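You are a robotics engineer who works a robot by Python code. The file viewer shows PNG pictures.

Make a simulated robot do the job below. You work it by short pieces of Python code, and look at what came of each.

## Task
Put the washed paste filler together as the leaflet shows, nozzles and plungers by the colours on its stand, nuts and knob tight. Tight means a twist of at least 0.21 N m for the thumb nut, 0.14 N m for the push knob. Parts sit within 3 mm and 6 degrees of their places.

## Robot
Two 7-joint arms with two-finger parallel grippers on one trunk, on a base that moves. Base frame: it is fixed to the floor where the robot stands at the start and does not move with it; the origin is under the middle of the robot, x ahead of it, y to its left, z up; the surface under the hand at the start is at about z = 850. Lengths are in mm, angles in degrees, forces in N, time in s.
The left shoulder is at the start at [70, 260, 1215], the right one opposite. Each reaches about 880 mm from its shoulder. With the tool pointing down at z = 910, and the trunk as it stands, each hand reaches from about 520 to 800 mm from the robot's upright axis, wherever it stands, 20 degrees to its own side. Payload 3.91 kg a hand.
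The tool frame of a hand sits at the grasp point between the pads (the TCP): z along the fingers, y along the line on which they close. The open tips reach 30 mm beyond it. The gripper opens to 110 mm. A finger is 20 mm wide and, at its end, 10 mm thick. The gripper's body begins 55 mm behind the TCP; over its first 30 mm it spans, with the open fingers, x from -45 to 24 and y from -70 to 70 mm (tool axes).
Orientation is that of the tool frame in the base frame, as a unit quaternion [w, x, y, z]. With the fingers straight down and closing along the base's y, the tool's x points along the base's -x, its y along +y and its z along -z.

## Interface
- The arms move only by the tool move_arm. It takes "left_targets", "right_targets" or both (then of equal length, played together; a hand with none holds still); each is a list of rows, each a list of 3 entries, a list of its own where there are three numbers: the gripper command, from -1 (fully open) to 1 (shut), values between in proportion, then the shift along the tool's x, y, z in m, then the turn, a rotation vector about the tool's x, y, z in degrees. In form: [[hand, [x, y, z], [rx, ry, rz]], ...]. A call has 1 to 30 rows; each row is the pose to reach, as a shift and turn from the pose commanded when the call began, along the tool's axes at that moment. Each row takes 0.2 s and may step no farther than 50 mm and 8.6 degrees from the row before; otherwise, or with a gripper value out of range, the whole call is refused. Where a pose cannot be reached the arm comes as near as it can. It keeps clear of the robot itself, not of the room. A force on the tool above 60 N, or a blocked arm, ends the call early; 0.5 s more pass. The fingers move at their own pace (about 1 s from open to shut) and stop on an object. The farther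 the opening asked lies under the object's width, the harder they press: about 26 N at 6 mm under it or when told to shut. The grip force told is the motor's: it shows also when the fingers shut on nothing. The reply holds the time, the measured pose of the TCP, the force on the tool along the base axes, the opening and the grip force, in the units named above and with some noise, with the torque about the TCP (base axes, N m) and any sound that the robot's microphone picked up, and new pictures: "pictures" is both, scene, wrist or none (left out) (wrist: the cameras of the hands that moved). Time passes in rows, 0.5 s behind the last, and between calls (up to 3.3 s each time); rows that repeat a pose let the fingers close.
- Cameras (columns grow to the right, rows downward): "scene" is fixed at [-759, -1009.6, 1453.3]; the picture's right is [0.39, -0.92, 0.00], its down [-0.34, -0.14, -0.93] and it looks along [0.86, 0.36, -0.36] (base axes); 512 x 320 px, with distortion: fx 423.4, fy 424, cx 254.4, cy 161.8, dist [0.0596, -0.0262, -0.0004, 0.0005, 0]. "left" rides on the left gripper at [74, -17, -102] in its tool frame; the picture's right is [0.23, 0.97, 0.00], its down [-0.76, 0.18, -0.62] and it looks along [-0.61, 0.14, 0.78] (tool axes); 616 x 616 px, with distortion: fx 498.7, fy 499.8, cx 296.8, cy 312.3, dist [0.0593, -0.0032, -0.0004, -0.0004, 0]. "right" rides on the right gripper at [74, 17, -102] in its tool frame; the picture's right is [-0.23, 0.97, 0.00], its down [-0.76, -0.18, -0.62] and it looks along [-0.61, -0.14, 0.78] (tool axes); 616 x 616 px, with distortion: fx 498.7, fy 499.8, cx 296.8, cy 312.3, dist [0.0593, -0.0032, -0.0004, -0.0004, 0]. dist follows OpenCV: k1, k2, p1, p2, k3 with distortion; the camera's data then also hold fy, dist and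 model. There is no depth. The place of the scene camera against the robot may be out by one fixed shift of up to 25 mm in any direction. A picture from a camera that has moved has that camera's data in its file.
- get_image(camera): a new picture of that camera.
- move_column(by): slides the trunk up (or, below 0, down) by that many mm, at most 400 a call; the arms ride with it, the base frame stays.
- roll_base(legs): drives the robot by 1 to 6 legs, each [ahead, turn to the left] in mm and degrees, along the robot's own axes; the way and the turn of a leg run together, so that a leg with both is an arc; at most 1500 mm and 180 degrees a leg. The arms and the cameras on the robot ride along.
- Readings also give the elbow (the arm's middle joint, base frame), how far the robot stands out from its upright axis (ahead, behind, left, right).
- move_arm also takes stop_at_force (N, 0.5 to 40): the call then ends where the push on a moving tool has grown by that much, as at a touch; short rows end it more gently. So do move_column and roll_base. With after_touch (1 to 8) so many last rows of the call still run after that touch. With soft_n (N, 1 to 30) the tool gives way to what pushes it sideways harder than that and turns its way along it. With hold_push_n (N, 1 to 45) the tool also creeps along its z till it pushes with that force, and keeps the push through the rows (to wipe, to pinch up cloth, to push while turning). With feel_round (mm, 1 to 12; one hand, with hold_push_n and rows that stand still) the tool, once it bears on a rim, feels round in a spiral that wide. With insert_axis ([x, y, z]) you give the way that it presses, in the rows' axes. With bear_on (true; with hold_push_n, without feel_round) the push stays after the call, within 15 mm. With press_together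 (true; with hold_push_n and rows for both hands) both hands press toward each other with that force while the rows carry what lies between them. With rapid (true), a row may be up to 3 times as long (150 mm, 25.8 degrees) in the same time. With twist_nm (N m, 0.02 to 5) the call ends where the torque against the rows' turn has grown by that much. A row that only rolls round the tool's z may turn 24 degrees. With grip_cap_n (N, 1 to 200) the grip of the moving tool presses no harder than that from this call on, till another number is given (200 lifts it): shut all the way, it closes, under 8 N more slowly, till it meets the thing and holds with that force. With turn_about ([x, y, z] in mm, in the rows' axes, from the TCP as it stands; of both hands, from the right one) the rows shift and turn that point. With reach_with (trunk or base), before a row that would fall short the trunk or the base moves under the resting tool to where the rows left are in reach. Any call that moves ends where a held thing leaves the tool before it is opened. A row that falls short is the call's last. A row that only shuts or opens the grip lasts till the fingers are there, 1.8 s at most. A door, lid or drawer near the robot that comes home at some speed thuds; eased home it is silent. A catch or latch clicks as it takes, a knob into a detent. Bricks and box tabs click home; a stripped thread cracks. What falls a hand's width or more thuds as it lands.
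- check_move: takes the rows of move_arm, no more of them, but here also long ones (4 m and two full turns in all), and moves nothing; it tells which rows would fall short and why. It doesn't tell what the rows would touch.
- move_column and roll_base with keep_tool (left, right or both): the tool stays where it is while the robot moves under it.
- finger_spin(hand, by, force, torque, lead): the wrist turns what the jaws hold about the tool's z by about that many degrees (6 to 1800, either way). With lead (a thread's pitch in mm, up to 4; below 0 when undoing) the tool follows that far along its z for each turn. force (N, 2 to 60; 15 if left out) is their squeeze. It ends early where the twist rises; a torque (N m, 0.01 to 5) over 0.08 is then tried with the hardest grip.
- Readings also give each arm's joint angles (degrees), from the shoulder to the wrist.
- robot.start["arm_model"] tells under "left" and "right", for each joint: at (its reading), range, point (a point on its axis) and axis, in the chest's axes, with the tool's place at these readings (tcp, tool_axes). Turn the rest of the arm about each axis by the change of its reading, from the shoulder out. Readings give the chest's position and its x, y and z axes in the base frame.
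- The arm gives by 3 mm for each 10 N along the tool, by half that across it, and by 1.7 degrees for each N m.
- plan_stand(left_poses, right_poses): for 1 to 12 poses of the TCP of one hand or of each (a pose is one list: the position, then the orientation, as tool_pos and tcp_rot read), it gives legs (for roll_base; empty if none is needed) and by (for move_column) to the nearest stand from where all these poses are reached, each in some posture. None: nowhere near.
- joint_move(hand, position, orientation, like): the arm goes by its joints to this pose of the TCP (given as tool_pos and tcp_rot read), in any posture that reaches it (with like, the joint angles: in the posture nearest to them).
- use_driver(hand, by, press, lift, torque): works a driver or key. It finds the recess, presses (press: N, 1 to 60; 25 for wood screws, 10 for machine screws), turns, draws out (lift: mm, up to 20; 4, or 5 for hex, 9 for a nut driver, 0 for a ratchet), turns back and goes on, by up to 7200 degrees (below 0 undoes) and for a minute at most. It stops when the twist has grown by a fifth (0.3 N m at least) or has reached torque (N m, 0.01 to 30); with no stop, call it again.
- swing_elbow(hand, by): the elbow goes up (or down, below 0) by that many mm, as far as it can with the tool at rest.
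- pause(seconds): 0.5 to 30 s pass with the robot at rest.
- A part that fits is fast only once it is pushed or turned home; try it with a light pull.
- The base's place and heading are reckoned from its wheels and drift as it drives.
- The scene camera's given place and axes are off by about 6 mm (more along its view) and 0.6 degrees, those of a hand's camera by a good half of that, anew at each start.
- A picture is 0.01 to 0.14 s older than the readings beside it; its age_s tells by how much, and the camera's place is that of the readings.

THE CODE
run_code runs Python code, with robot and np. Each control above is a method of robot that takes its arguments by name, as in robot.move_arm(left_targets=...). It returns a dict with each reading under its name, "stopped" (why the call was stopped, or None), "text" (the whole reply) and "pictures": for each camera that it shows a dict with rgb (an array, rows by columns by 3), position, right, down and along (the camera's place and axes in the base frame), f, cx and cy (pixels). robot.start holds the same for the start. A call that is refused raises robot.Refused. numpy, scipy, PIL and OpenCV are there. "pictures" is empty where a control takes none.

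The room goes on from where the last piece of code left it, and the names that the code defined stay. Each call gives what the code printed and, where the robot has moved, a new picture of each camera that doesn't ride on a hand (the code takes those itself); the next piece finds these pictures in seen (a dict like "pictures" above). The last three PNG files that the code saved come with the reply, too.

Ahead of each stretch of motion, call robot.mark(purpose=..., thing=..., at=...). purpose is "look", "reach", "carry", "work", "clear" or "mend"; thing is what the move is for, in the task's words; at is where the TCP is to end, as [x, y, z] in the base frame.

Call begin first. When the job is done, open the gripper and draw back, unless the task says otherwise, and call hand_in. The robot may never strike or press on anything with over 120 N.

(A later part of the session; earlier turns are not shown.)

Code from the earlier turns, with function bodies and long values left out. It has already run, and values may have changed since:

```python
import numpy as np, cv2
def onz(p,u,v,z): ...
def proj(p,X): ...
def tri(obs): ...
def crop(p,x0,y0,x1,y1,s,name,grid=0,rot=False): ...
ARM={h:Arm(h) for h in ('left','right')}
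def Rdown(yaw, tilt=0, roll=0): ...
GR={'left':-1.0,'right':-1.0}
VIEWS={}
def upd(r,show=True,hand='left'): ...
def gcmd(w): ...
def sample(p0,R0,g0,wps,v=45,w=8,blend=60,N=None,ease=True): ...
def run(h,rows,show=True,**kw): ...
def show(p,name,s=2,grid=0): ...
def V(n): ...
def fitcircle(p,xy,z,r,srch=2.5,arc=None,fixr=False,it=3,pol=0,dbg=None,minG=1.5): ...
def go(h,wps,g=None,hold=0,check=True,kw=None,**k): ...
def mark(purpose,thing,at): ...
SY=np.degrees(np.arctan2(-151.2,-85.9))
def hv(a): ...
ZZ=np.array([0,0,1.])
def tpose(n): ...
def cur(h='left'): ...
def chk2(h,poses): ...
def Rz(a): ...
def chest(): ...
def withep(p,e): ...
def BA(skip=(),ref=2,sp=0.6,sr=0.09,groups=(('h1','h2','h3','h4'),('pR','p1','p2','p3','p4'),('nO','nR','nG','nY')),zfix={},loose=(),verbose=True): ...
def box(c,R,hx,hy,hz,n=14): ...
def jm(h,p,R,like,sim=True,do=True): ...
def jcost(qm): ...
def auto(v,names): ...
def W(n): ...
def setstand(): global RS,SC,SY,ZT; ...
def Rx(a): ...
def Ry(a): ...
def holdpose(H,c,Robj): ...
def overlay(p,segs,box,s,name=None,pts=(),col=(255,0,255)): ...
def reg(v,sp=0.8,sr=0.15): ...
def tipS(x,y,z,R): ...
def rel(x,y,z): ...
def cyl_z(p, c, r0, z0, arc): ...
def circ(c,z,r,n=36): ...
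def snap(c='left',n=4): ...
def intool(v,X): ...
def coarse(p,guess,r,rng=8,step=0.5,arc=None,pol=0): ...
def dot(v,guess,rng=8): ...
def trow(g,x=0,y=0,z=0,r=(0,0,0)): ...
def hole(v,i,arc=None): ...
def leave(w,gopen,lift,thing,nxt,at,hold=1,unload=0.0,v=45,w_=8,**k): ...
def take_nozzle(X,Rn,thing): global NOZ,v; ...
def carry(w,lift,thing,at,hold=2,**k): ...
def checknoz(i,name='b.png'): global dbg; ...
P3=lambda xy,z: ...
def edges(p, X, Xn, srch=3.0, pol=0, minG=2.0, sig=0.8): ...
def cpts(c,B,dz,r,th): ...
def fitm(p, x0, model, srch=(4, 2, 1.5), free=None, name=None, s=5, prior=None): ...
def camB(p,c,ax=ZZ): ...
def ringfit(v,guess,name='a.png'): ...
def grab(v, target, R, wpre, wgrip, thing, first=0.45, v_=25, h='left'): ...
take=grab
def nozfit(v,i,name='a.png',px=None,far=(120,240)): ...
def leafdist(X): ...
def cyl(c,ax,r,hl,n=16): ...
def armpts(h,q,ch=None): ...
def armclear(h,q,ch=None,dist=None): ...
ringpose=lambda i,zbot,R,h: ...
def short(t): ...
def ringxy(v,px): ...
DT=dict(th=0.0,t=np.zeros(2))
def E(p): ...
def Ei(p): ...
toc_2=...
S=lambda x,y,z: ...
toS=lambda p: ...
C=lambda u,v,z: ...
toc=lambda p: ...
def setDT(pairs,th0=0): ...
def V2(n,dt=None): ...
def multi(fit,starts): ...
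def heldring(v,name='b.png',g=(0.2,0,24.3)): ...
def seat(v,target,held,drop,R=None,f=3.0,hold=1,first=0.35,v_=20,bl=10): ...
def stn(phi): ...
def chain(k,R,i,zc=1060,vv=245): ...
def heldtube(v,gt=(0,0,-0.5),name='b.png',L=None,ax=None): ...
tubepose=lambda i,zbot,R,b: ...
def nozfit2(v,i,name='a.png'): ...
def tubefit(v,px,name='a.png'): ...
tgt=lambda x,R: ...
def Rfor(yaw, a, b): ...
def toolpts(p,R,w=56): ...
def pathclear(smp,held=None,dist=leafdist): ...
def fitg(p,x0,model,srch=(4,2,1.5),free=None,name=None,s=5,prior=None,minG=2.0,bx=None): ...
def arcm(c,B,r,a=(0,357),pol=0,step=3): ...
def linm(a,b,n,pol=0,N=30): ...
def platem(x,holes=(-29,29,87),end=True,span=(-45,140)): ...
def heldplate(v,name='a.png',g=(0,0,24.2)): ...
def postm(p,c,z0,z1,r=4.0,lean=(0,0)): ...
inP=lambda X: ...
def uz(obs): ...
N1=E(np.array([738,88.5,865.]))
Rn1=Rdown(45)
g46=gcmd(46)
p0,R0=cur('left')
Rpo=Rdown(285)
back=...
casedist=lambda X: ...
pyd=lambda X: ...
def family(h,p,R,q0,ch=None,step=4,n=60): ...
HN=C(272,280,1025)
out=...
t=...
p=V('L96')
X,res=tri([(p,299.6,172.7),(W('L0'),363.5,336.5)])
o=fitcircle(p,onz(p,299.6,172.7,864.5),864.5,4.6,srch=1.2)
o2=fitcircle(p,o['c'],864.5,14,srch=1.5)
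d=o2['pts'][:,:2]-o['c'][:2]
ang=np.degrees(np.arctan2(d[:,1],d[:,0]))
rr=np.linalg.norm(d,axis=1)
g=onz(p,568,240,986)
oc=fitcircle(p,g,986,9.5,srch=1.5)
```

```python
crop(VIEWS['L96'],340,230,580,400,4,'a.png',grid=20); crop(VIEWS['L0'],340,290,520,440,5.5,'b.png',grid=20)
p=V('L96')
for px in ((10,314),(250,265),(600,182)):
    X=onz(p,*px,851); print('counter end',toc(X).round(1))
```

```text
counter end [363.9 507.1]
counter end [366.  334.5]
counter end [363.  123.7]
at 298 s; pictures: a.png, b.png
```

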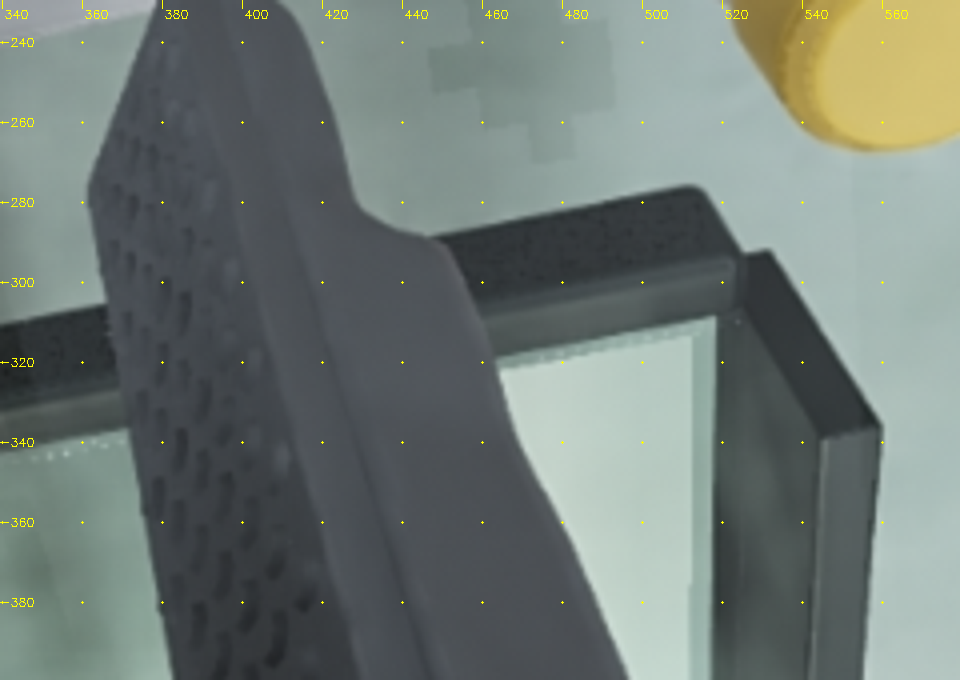

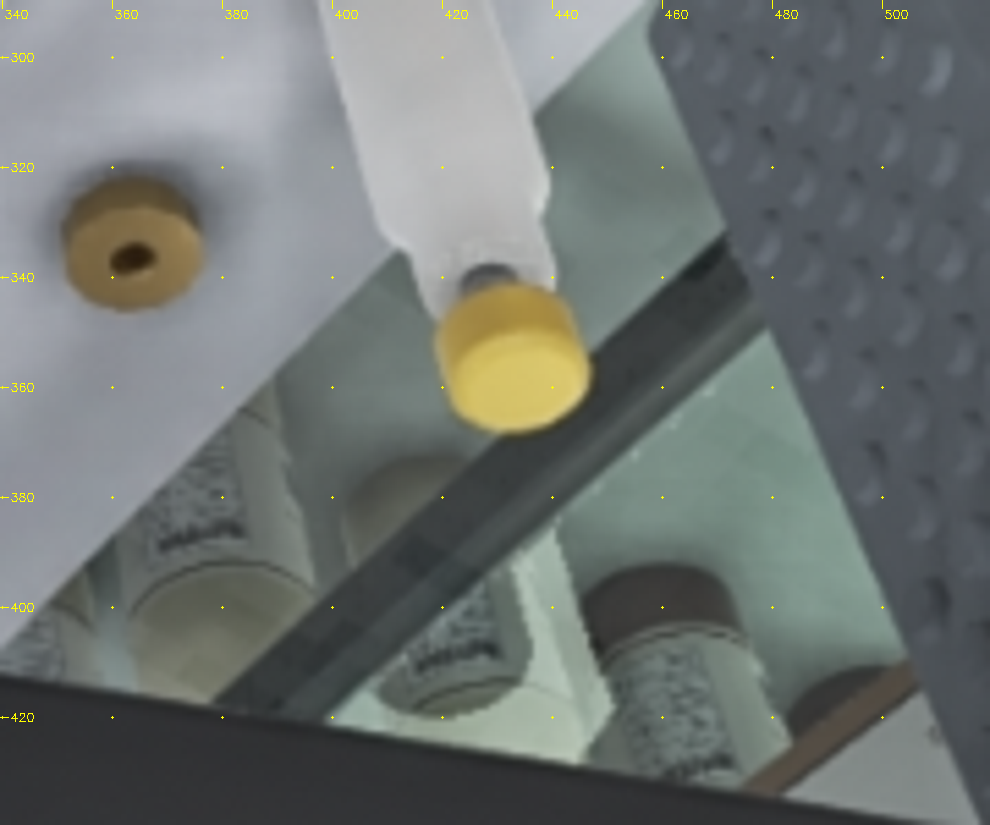

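```python
print(uz([(V('L96'),512,275.7),(V('L96'),341,310.5),(W('L0'),471,332.5),(W('L0'),379,417),(W('R17'),0,220),(W('R17'),90,176)]))
print(uz([(V('L96'),512,275.7),(V('L96'),341,310.5),(W('R17'),0,220),(W('R17'),90,176)]))
print(uz([(V('L96'),512,275.7),(V('L96'),341,310.5),(V('R73'),0,157),(V('R73'),66,121)]))
```

```text
(array([390.4, 887.3]), array([ 0.5, -0.2,  0.3, -0.7, -3.1,  3.2]))
(array([390.1, 887.4]), array([ 0.3, -0.3, -3.1,  3.2]))
(array([388.8, 889. ]), array([ 0.3, -0.3, -0.6,  0.6]))
at 298 s; pictures: none, as the robot has not moved
```

```python
N1=np.r_[o['c'][:2],864.5]
r=go('left',[(P3(N1,1012),Rn1,gcmd(44))],v=30,hold=0)
q=np.array(r['left_joint angles']); cl=armclear('left',q,dist=casedist)[0]; print(cl)
if min(cl.values())>=22:
    r=upd(robot.move_column(by=-95))
    vl=snap('left',6); print(vl); show(VIEWS[vl],'b.png',1.5,grid=50)
    p=V(vl); g=coarse(p,N1,4.9,6,pol=1); B=camB(p,g)
    m=lambda x:[(x[:3],B,0,x[3],(0,357),0),(x[:3],B,0,x[4],(0,357),0),(x[:3],B,-x[5],x[4],(-60,60),0)]
    x,inl=fitm(p,np.r_[g,4.9,14.7,14],m,free=[0,1,3,4,5],name='a.png',s=8); print(x.round(2),inl)
    print(tri([(p,*proj(p,x[:3])[0]),(V('L96'),*o['uv'])]))
```

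```text
t=298.6 stop=None left p=[ 737.5   89.5 1014.6] ytr=[44.85, -0.15, -0.37] F=[-0.8, -0.5, -0.2] T=[0.01, -0.02, -0.01] w=44.6 g=0.1 q=[90.9, 114.2, -118.8, 71.6, -63.0, 8.4, 156.3] chest z=1396.9
{'upper': 142, 'elbow': 53, 'col1': 58, 'mid': 68, 'col2': 44, 'j5': 32, 'j6': 30, 'fl': 31}
t=300.4 stop=None left p=[737.5  91.3 921.4] ytr=[44.9, -0.01, -0.29] F=[0.8, -0.7, 0.7] T=[0.01, 0.0, -0.02] w=44.6 g=0.1 q=[93.2, 114.4, -119.5, 70.8, -64.1, 7.4, 155.2] chest z=1306.2
L97
[737.27  89.91 864.5    5.01  14.6   13.42] 0.69
(array([742.0090213 ,  96.08312608, 847.26302543]), [array([-1.5, -0.8]), array([0.9, 0.5])])
at 300 s; pictures: scene, b.png, a.png
```

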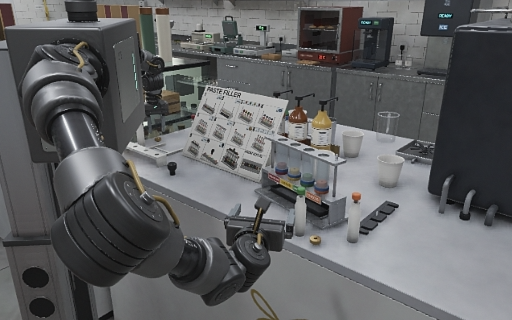

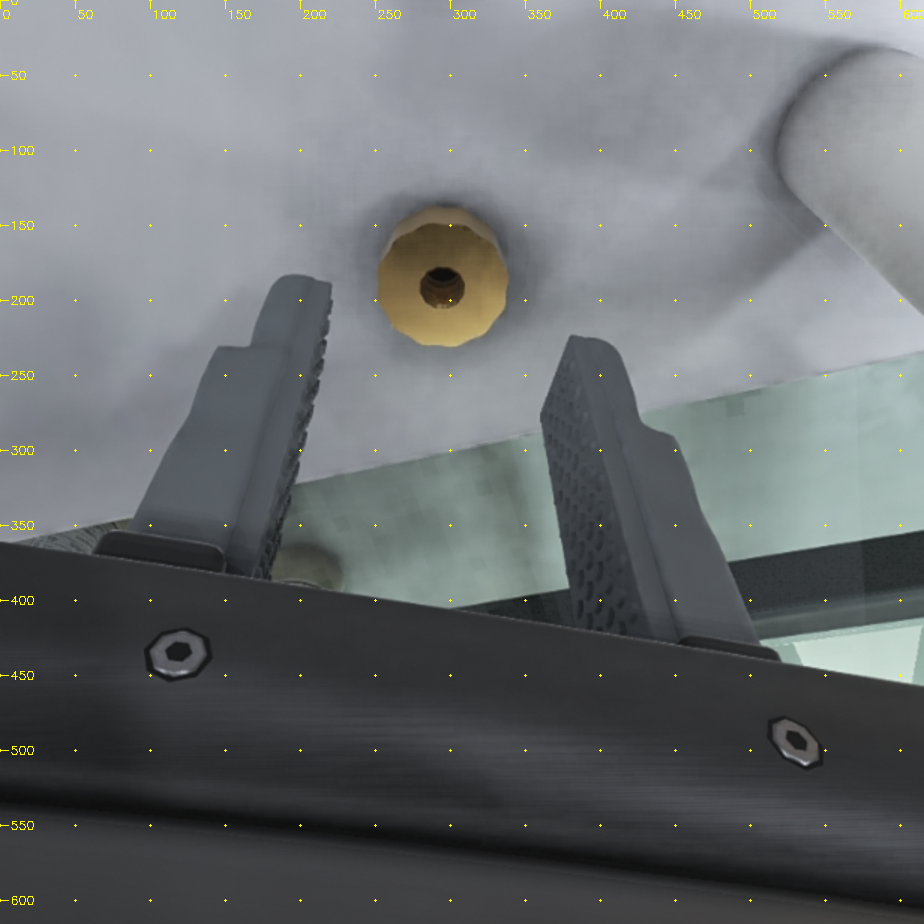

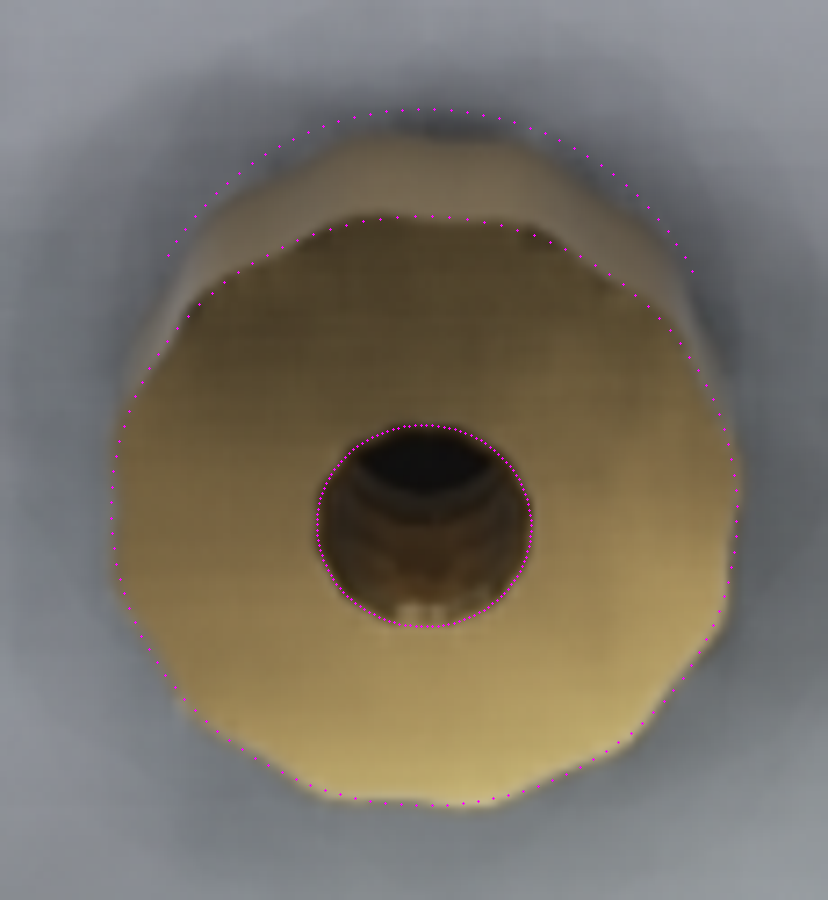

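```python
x,inl=fitm(p,np.r_[onz(p,*proj(p,x[:3])[0],861.5),5.1,14.9,10],m,free=[0,1,3,4,5],srch=(2,1.5)); print(x.round(2),inl)
r=take('L97',x[:3]+ZZ*22.3,Rn1,42,24.5,'thumb nut',first=0.3,v_=25)
vl=snap('left',6); print(vl); show(VIEWS[vl],'b.png',1.5,grid=50); print(armclear('left',np.array(r['left_joint angles']),dist=casedist)[0])
def heldnut(v,name='a.png',g=(0,0,22.3),R_=14.9):
    p=V(v); tp,tR=tpose(v); c=tp+tR@np.array(g); B=camB(p,c,-tR[:,2])
    m=lambda x:[(x[:3],B,0,5.1,(0,357),0),(x[:3],B,0,R_,(-55,55),0),(x[:3],B,0,R_,(125,235),0),(x[:3],B,-10.2,R_,(-50,50),0)]
    x,inl=multi(lambda s:fitm(p,s,m,srch=(3,2,1.5)),[c+tR[:,0]*d for d in np.arange(-4,4.1,1)])
    x,inl=fitm(p,x,m,srch=(1.5,),name=name,s=7); print('held nut',intool(v,x).round(2),inl); return intool(v,x)
hn=heldnut(vl)
```

```text
[738.05  91.08 861.5    5.1   14.87   9.76] 0.73
shift [  0.6  -0.2 -37.8]
t=302.5 stop=None left p=[737.6  91.  883.7] ytr=[45.3, -0.19, 0.25] F=[0.1, -0.3, 0.5] T=[0.01, 0.02, -0.01] w=29.0 g=15.7 q=[99.2, 111.9, -131.8, 67.1, -58.0, 9.1, 156.2] chest z=1306.2
L98
{'upper': 147, 'elbow': 60, 'col1': 63, 'mid': 72, 'col2': 46, 'j5': 33, 'j6': 31, 'fl': 31}
held nut [ 0.45  0.13 20.53] 0.79
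at 303 s; pictures: scene, b.png, a.png
```

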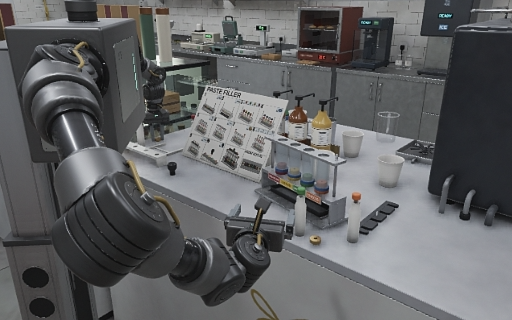

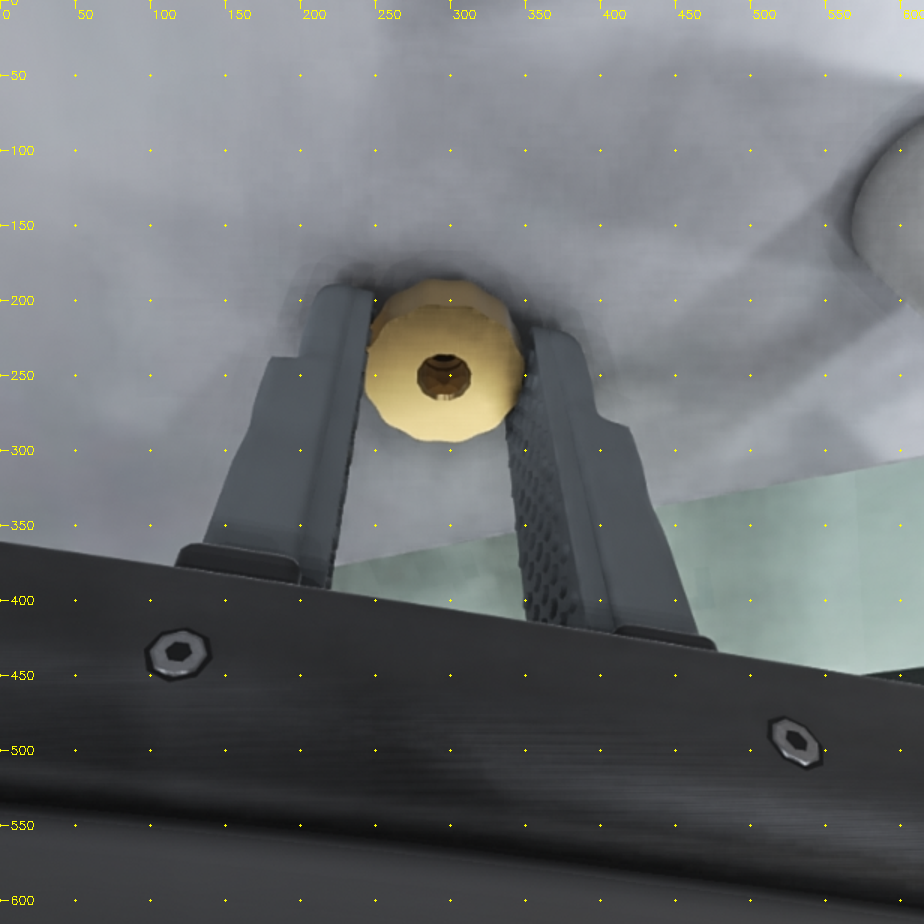

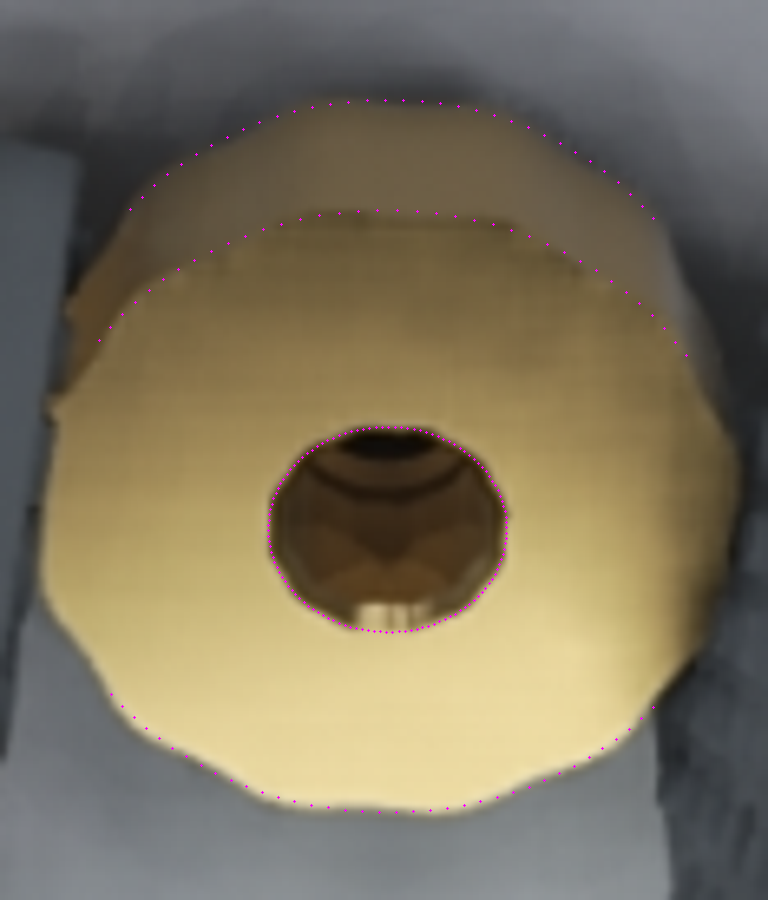

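```python
mark('carry','thumb nut',S(-135,0,1080)); r=upd(robot.move_column(by=115))
p0,R0=cur('left'); Rpo=Rdown(292); Hn=S(-135,0,1054+38+10.2)-Rpo@hn
back=[(C(262,278,1040),Rn1,None,35),(C(130,258,1050),Rdown(15)),(C(-60,250,1070),Rdown(335)),(C(-220,232,1110),Rdown(305)),(Hn+ZZ*14,Rpo,None,12),(Hn,Rpo)]
print(chk2('left',[o[:2] for o in back]+[(Hn-ZZ*52,Rpo)]),pathclear(sample(p0,R0,gcmd(30),back,v=25,w=5)).min())
r=go('left',back,hold=2,v=48,w=8.4)
if r:
    vl=snap('left',6); vr=snap('right',6); print(vl,vr); show(VIEWS[vl],'a.png',1.5,grid=50); crop(VIEWS[vr],180,0,380,160,5,'b.png')
```

```text
t=304.5 stop=None left p=[738.9  90.2 997.9] ytr=[45.36, -0.03, 0.12] F=[0.4, 0.3, 0.8] T=[-0.01, -0.01, 0.0] w=29.0 g=15.8 q=[97.8, 111.9, -130.7, 67.6, -57.8, 9.3, 156.6] chest z=1417.7
every row is in reach 51.0
t=309.0 stop=None left p=[ 461.  -562.7 1122.5] ytr=[-68.14, -0.12, 0.15] F=[0.2, 0.3, -1.0] T=[-0.03, -0.01, 0.0] w=29.0 g=15.5 q=[99.9, 32.0, -114.2, 105.3, -69.8, 3.3, 155.9] chest z=1423.4
L99 R99
at 309 s; pictures: scene, a.png, b.png
```

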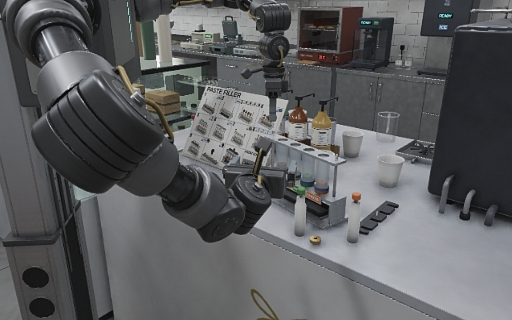

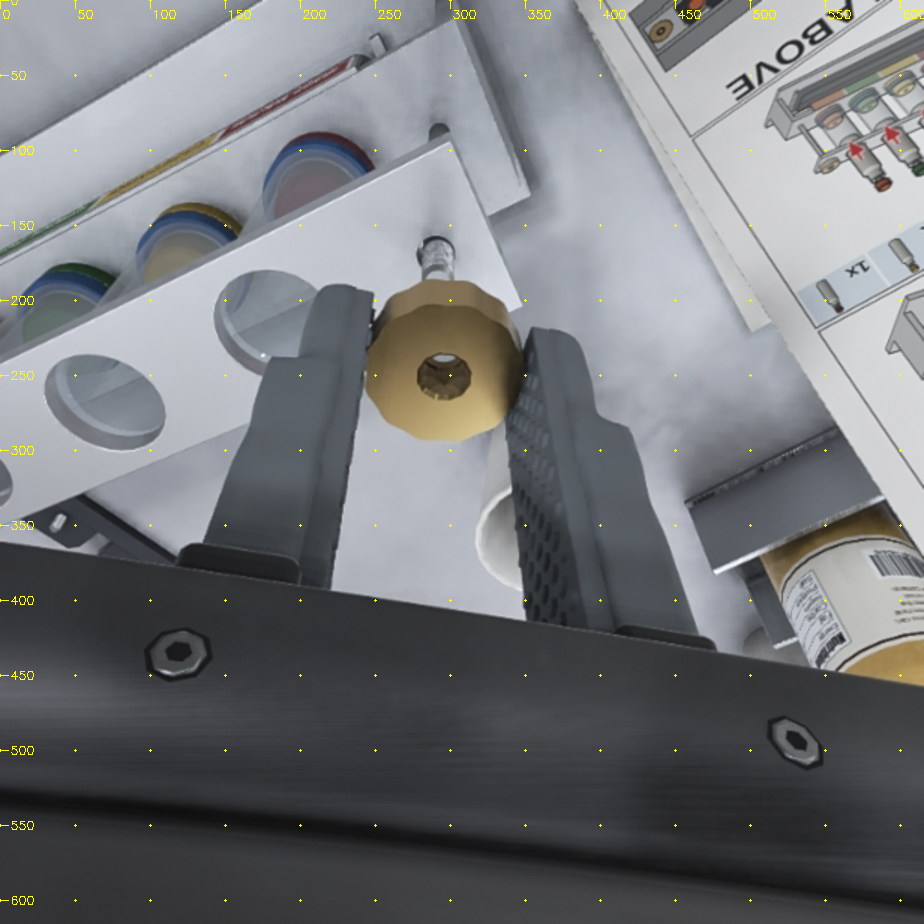

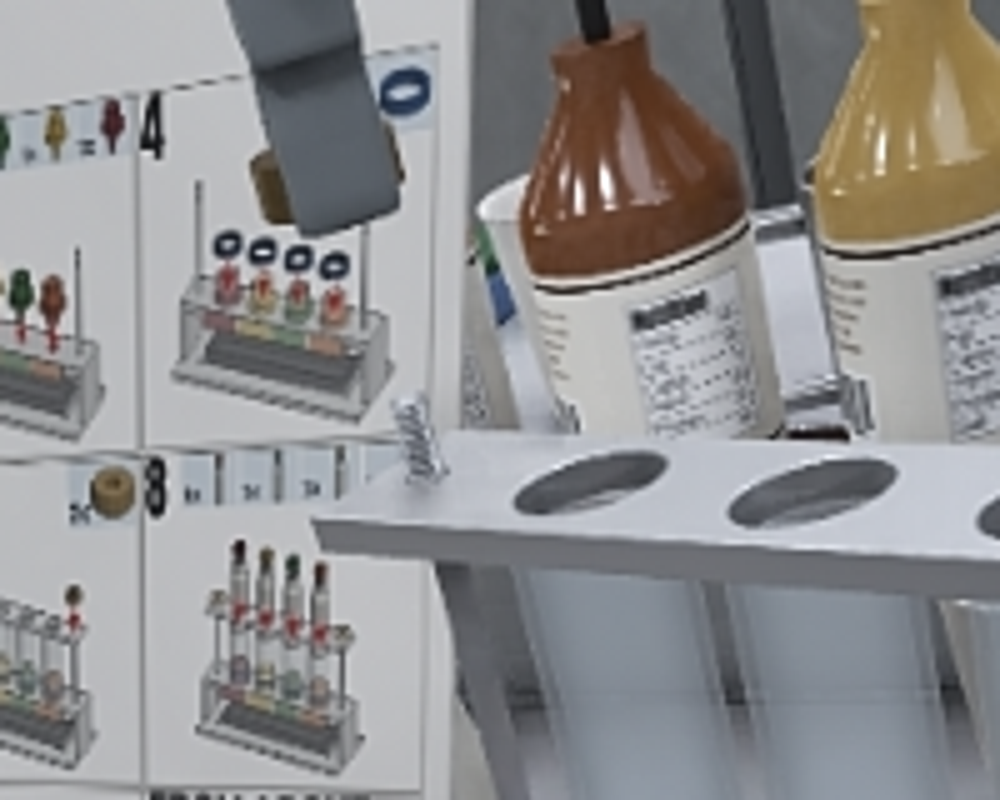

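```python
p=V('L99'); SYc=SY+DT['th']
def m(x):
    B=Rz(x[3]); c=x[:3]; ex,ey=B[:,0],B[:,1]
    return [arcm(c-ex*29,B,16.39),arcm(c-ex*87,B,16.39,(-110,60)),arcm(c-ex*135,B,4.82,(-200,-40),step=8),linm(c-ex*145-ey*22.66,c+ex*5-ey*22.66,-ey,0,60),linm(c-ex*x[4]-ey*20,c-ex*x[4]+ey*20,-ex,0,20)]
g=onz(p,70,268,1039.5); c=g+RS[:,0]*29
x,inl=fitg(p,np.r_[c,SYc,151],m,srch=(5,3,1.5),name='a.png'); print(x.round(2),inl,toS(x[:3])); hl=x[:3]-Rz(x[3])[:,0]*135
m2=lambda y:postm(p,y,x[2]+1,x[2]+10,3.95)
y,inl=fitg(p,hl[:2],lambda y:m2(y)+[arcm(np.r_[y,x[2]],camB(p,hl),3.95,(-50,50),step=10)],srch=(2,1.5),prior=lambda y:(y-hl[:2])*1.0); print(y-hl[:2],inl)
hn2=heldnut('L99',None,g=hn); tp,tR=tpose('L99'); print('hole-nut',hl-(tp+tR@hn2))
overlay(p,[circ(hl,x[2],4.82),circ(np.r_[y,0],x[2],3.95),circ(np.r_[y,0],x[2]+13.5,3.95)],(265,140,320,200),14,'b.png')
```

```text
[ 393.72 -682.44 1039.65 -119.56  149.65] 0.93 [   2.04603703   -1.2149087  1039.6547962 ]
[ 0.25070159 -0.15219659] 0.48
held nut [ 0.66  0.1  20.37] 0.72
hole-nut [ -0.35649293  -3.11386458 -62.7655533 ]
at 309 s; pictures: a.png, b.png
```

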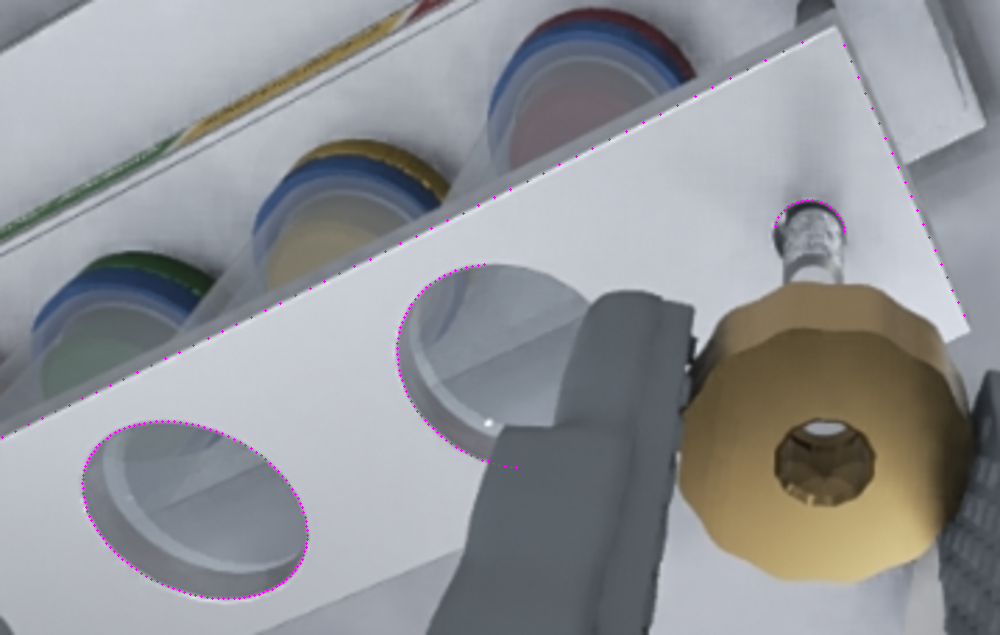

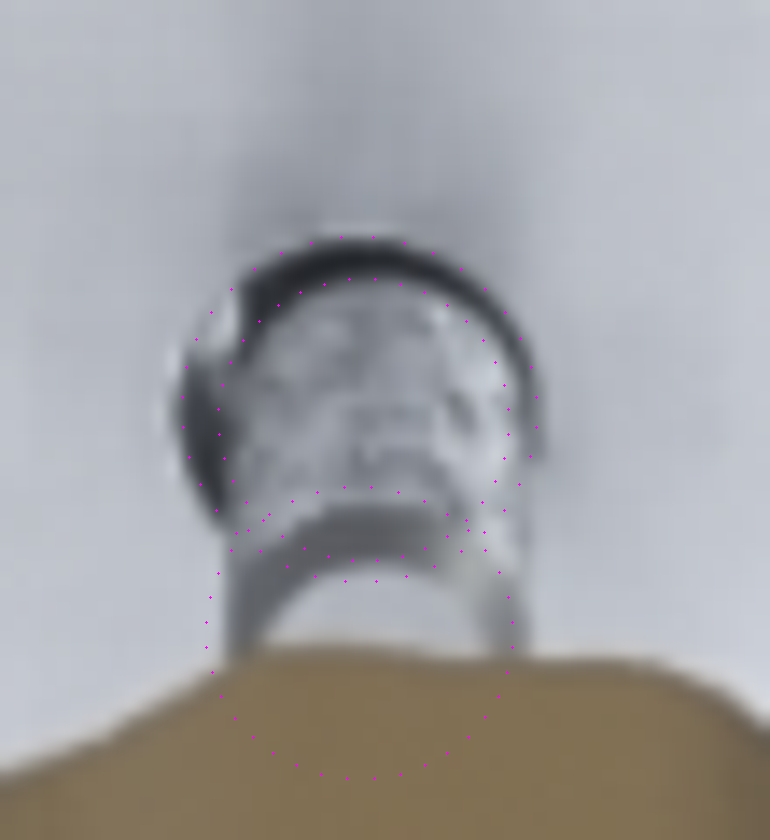

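```python
post=np.r_[y+0.45*hv(22)[:2],x[2]]; hn=(hn+hn2)/2
r=seat('L99',post+ZZ*10.2,hn,-3.0,f=2.5,first=0.15)
vl=snap('left',6); vr=snap('right',8); print(vl,vr); crop(VIEWS[vl],170,90,420,330,4,'a.png'); crop(VIEWS[vr],220,30,320,120,9,'b.png')
tp,tR=tpose(vl); print('nut bottom over plate',(tp+tR@hn)[2]-10.2-post[2])
```

```text
shift [  0.3  -3.  -52.5]
t=311.3 stop=stopped in row 5 (left hand): the force on the tool changed by as much as was asked; the commanded pose now lies on the row's line, as far along as the tool got left p=[ 461.9 -565.8 1086.8] ytr=[-68.05, -0.1, 0.19] F=[-0.3, 0.2, -0.9] T=[0.02, 0.0, 0.02] w=29.0 g=15.4 q=[95.5, 31.0, -114.8, 102.1, -67.7, 0.2, 153.9] chest z=1423.4
   >> ["stopped in row 5 (left hand): the force on the tool changed by as much as was asked; the commanded pose now lies on the row's line, as far along as the tool got"]
L100 R100
nut bottom over plate 16.618689428747984
at 311 s; pictures: scene, a.png, b.png
```

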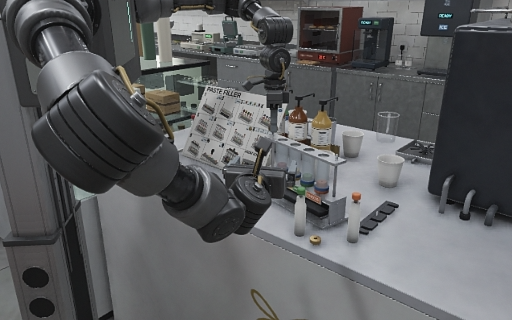

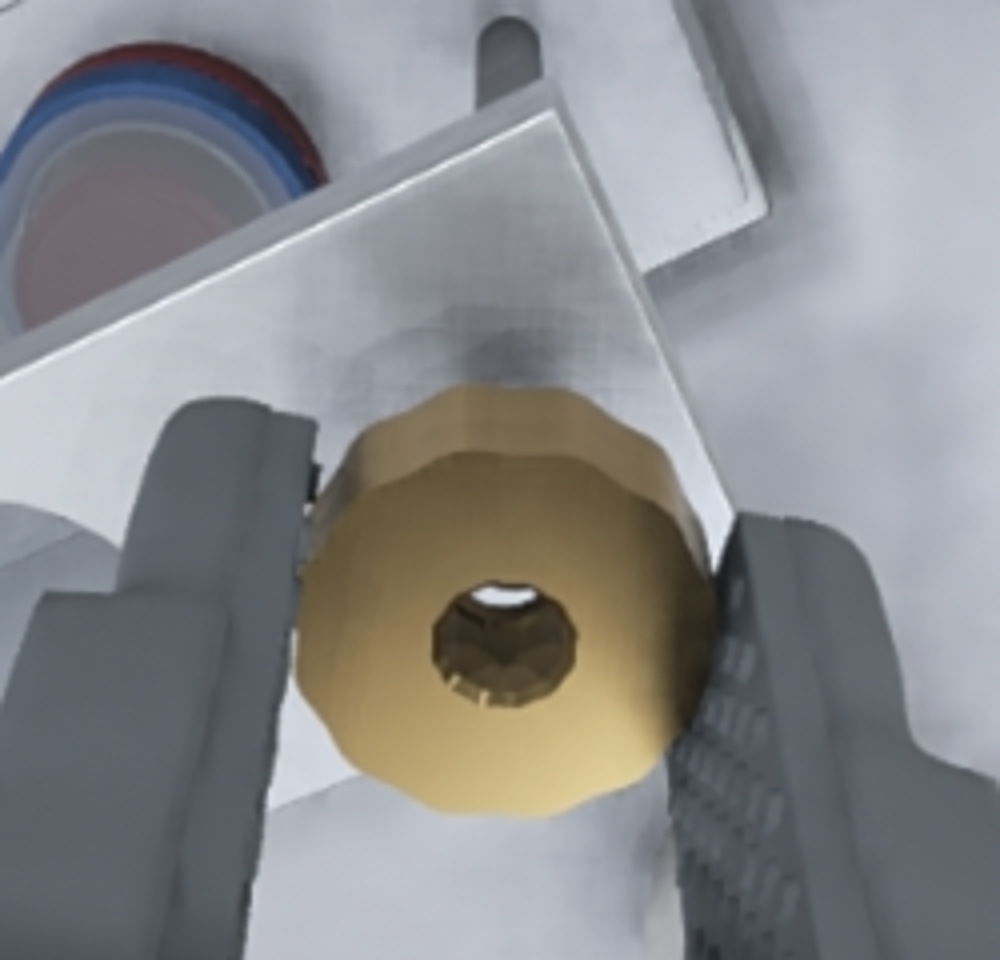

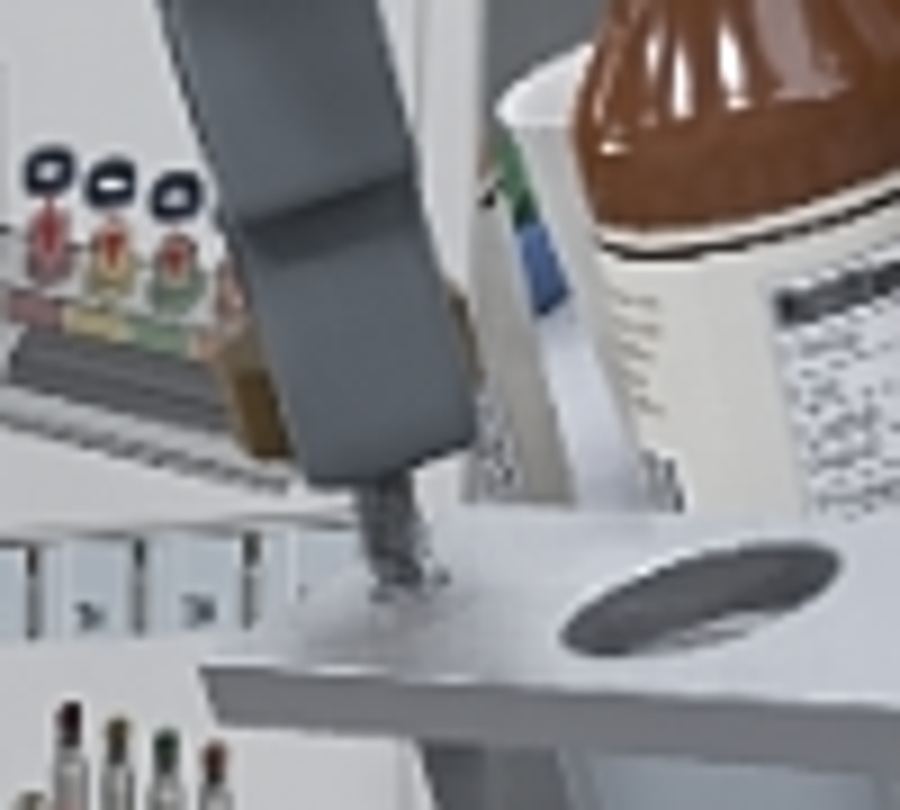

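```python
def plateL(v,x0,name=None):
    p=V(v)
    def m(x):
        B=Rz(x[3]); c=x[:3]; ex,ey=B[:,0],B[:,1]
        return [arcm(c-ex*29,B,16.39),arcm(c-ex*87,B,16.39,(-100,10)),linm(c-ex*147-ey*22.66,c-ex*20-ey*22.66,-ey,0,60),linm(c-ex*149.65-ey*20,c-ex*149.65+ey*12,-ex,0,30)]
    x,inl=fitg(p,x0,m,srch=(5,3,1.5),name=name); print('plate',x.round(2),inl); return x
xP=x[:4].copy(); dpost=post-hl
x1=plateL('L100',xP,'a.png'); hl1=x1[:3]-Rz(x1[3])[:,0]*135; hn3=heldnut('L100',None,g=hn); tp,tR=tpose('L100'); d=hl1+dpost-(tp+tR@hn3); print('post-nut',d.round(2),(tR.T@d).round(2))
```

```text
plate [ 395.11 -681.74 1038.56 -119.47] 0.86
held nut [ 0.64  0.11 20.39] 0.7
post-nut [  0.22   0.86 -27.97] [ 0.66  0.43 27.98]
at 311 s; pictures: a.png
```

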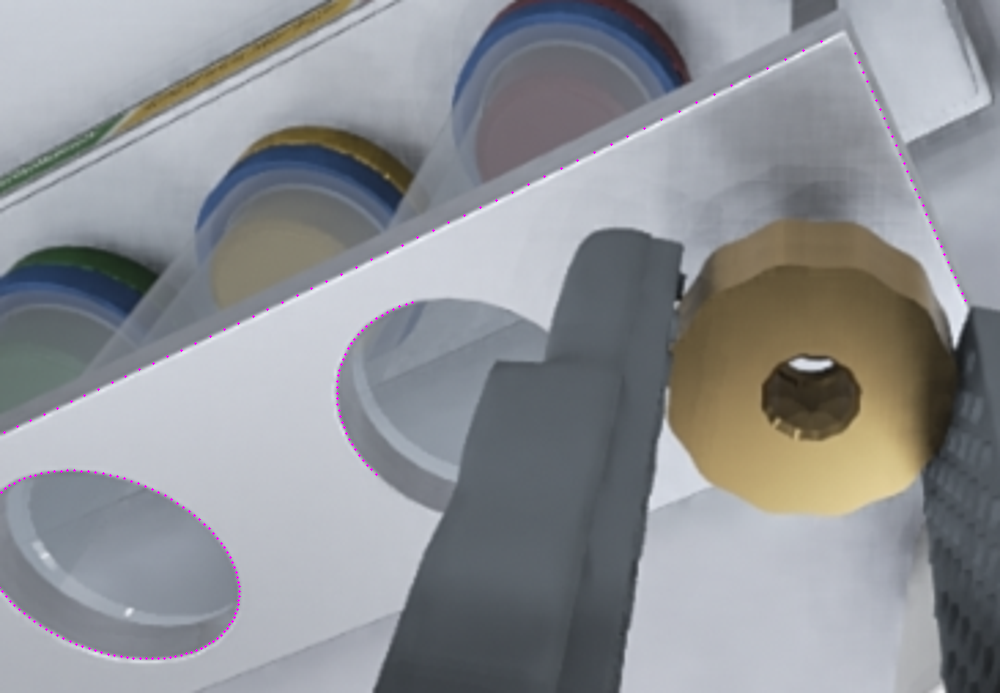

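```python
g_=GR['left']; sh=(0.55,0.4)
rows=[trow(g_,sh[0],sh[1],0.8),trow(g_,sh[0],sh[1],1.0)]+[trow(g_,sh[0],sh[1],1.0,(0,0,a)) for a in [8,22]+list(range(42,303,20))+[310]]
print(len(rows),robot.check_move(left_targets=rows)['text'][:150])
mark('work','thumb nut',cur('left')[0]-ZZ*15)
r=run('left',rows,hold_push_n=4,twist_nm=0.12,turn_about=[float(hn[0]),float(hn[1]),25.0])
vl=snap('left',6); vr=snap('right',8); print(vl,vr); show(VIEWS[vl],'a.png',1.5); crop(VIEWS[vr],220,30,320,120,9,'b.png'); print(r['text'][-600:])
```

```text
19 every row is in reach
t=315.9 stop=None left p=[ 463.  -564.1 1075.4] ytr=[-18.43, 0.24, 0.03] F=[4.1, -1.3, 3.3] T=[-0.06, -0.04, 0.0] w=27.2 g=12.8 q=[107.6, 21.9, -141.9, 104.1, -43.0, 6.0, -149.4] chest z=1423.1
L101 R101
ot: [-0.077, 0.715, 0.075, 0.691]
right_contact_force: [0.3, -0.7, 0.4]
right_wrist_torque: [0.06, 0.02, 0.0]
right_gripper_width: 109.7
right_grip_force: 0.2
right_joint angles: [57.6, 64.4, -110.0, 108.5, 23.0, 32.9, -124.0]
right_elbow: [-405.4, -704.0, 1314.2]
left joints allow a turn about the tool's z of: [20.0, -330.0]
trunk travel left (down, up): [-933.0, 7.0]
robot x, y, heading: [9.9, -230.8, -61.9]
stands out: [566.0, 284.0, 461.0, 665.0]
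chest position: [7.5, -228.6, 1423.1]
chest axes: [[0.4703, -0.8825, -0.0002], [0.8825, 0.4703, -0.0001], [0.0002, -0.0001, 1.0]]
stops so far: 1
at 316 s; pictures: scene, a.png, b.png
```

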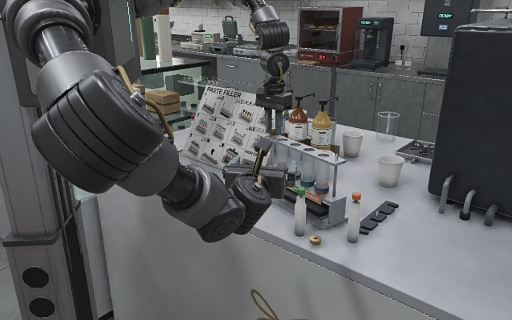

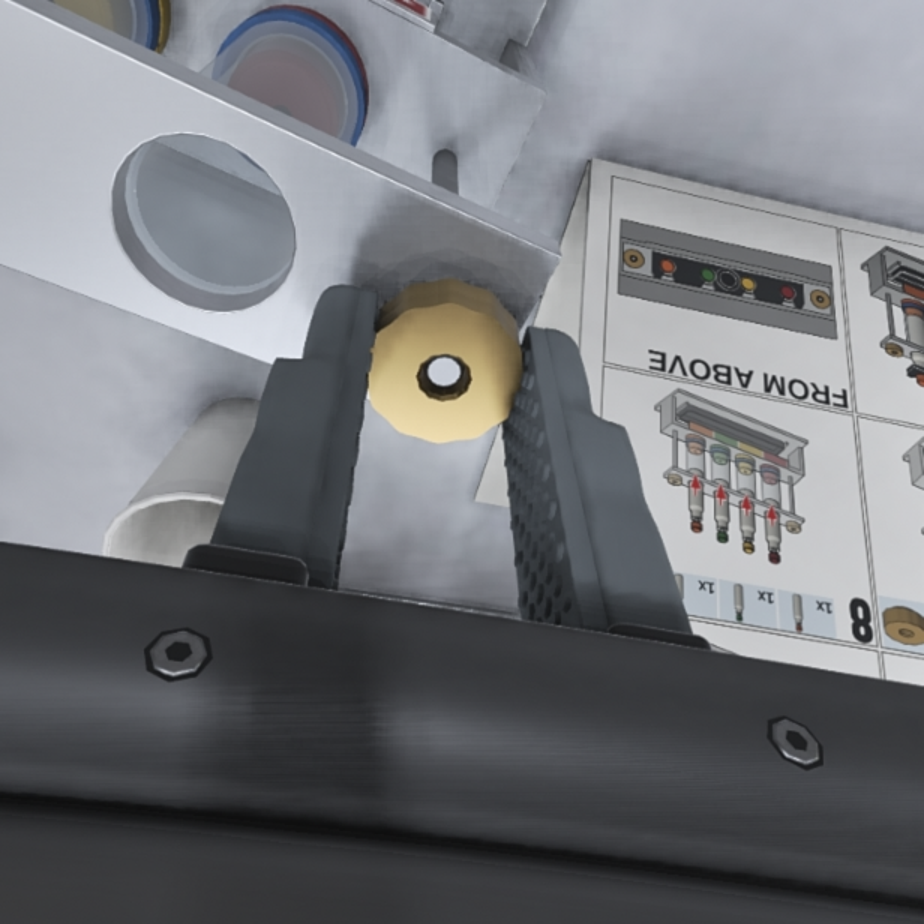

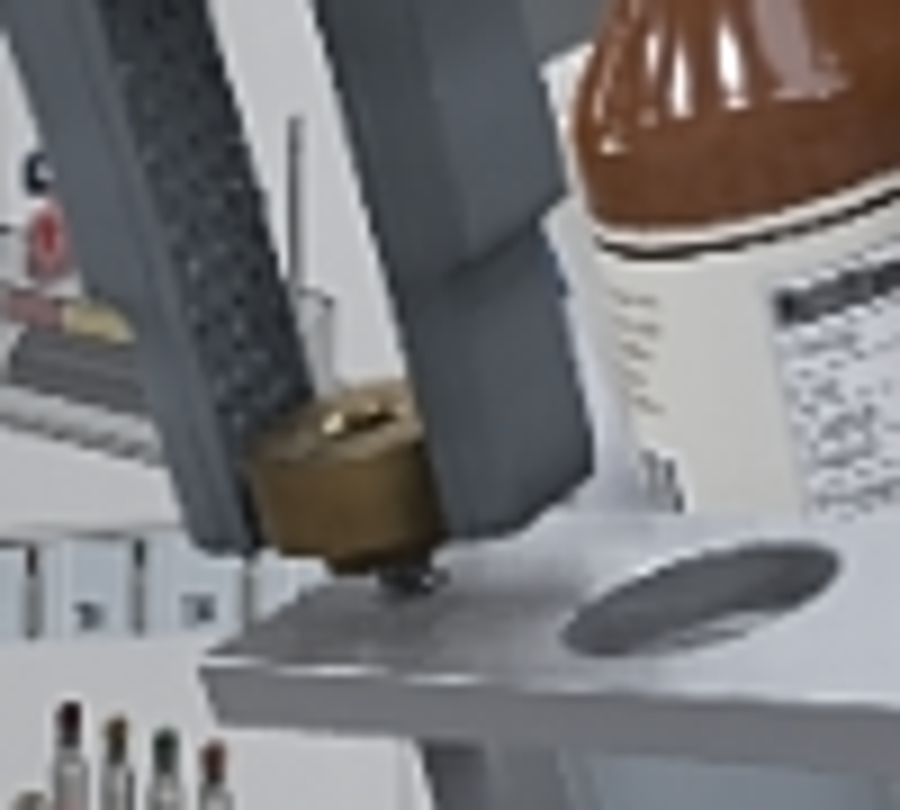

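```python
r=upd(robot.finger_spin(hand='left',by=1440,force=15,torque=0.33,lead=1.25))
print(r['text'][:900])
vl=snap('left',6); vr=snap('right',8); print(vl,vr); show(VIEWS[vl],'a.png',1.5); crop(VIEWS[vr],220,30,320,120,9,'b.png')
```

```text
t=382.1 stop=None left p=[ 461.4 -564.2 1072.1] ytr=[-18.53, 0.54, -0.34] F=[-0.1, -0.3, -0.3] T=[0.0, 0.0, 0.03] w=42.2 g=0.1 q=[85.8, 33.4, -100.7, 100.5, -77.7, -6.3, -159.7] chest z=1420.0
   >> ['fingers rolled: 1080.0', 'strokes: 7']
clock: 382.1
left_tool_pos: [461.7, -563.7, 1070.5]
left_tcp_rot: [0.003, 0.161, 0.987, -0.003]
left_contact_force: [-0.1, -0.3, -0.3]
left_mean force: [0.48, -0.25, 0.43]
left_wrist_torque: [0.0, 0.0, 0.03]
left_gripper_width: 42.2
left_grip_force: 0.1
left_joint angles: [85.8, 33.4, -100.7, 100.5, -77.7, -6.3, -159.7]
left_elbow: [589.2, -371.2, 1391.2]
right_tool_pos: [17.5, -714.4, 1119.1]
right_tcp_rot: [-0.077, 0.715, 0.075, 0.691]
right_contact_force: [-0.2, 0.1, 0.6]
right_mean force: [-0.04, 0.16, -0.11]
right_wrist_torque: [-0.01, 0.01, -0.04]
right_gripper_width: 109.7
right_grip_force: 0.0
right_joint angles: [58.0, 64.7, -110.0, 108.9, 22.7, 32.7, -123.9]
right_elbow: [-406.2, -703.9, 1312.1]
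trunk travel left (down, up): [-933.0, 7.0]
robot x, y, heading: [9.9, -230.8, -61.9]
stands out: [570.0, 284.0, 515.0, 666.0]
chest position: [8.3, -228.9, 1420.0]
chest axes: [[0.4704
L102 R102
at 382 s; pictures: scene, a.png, b.png
```

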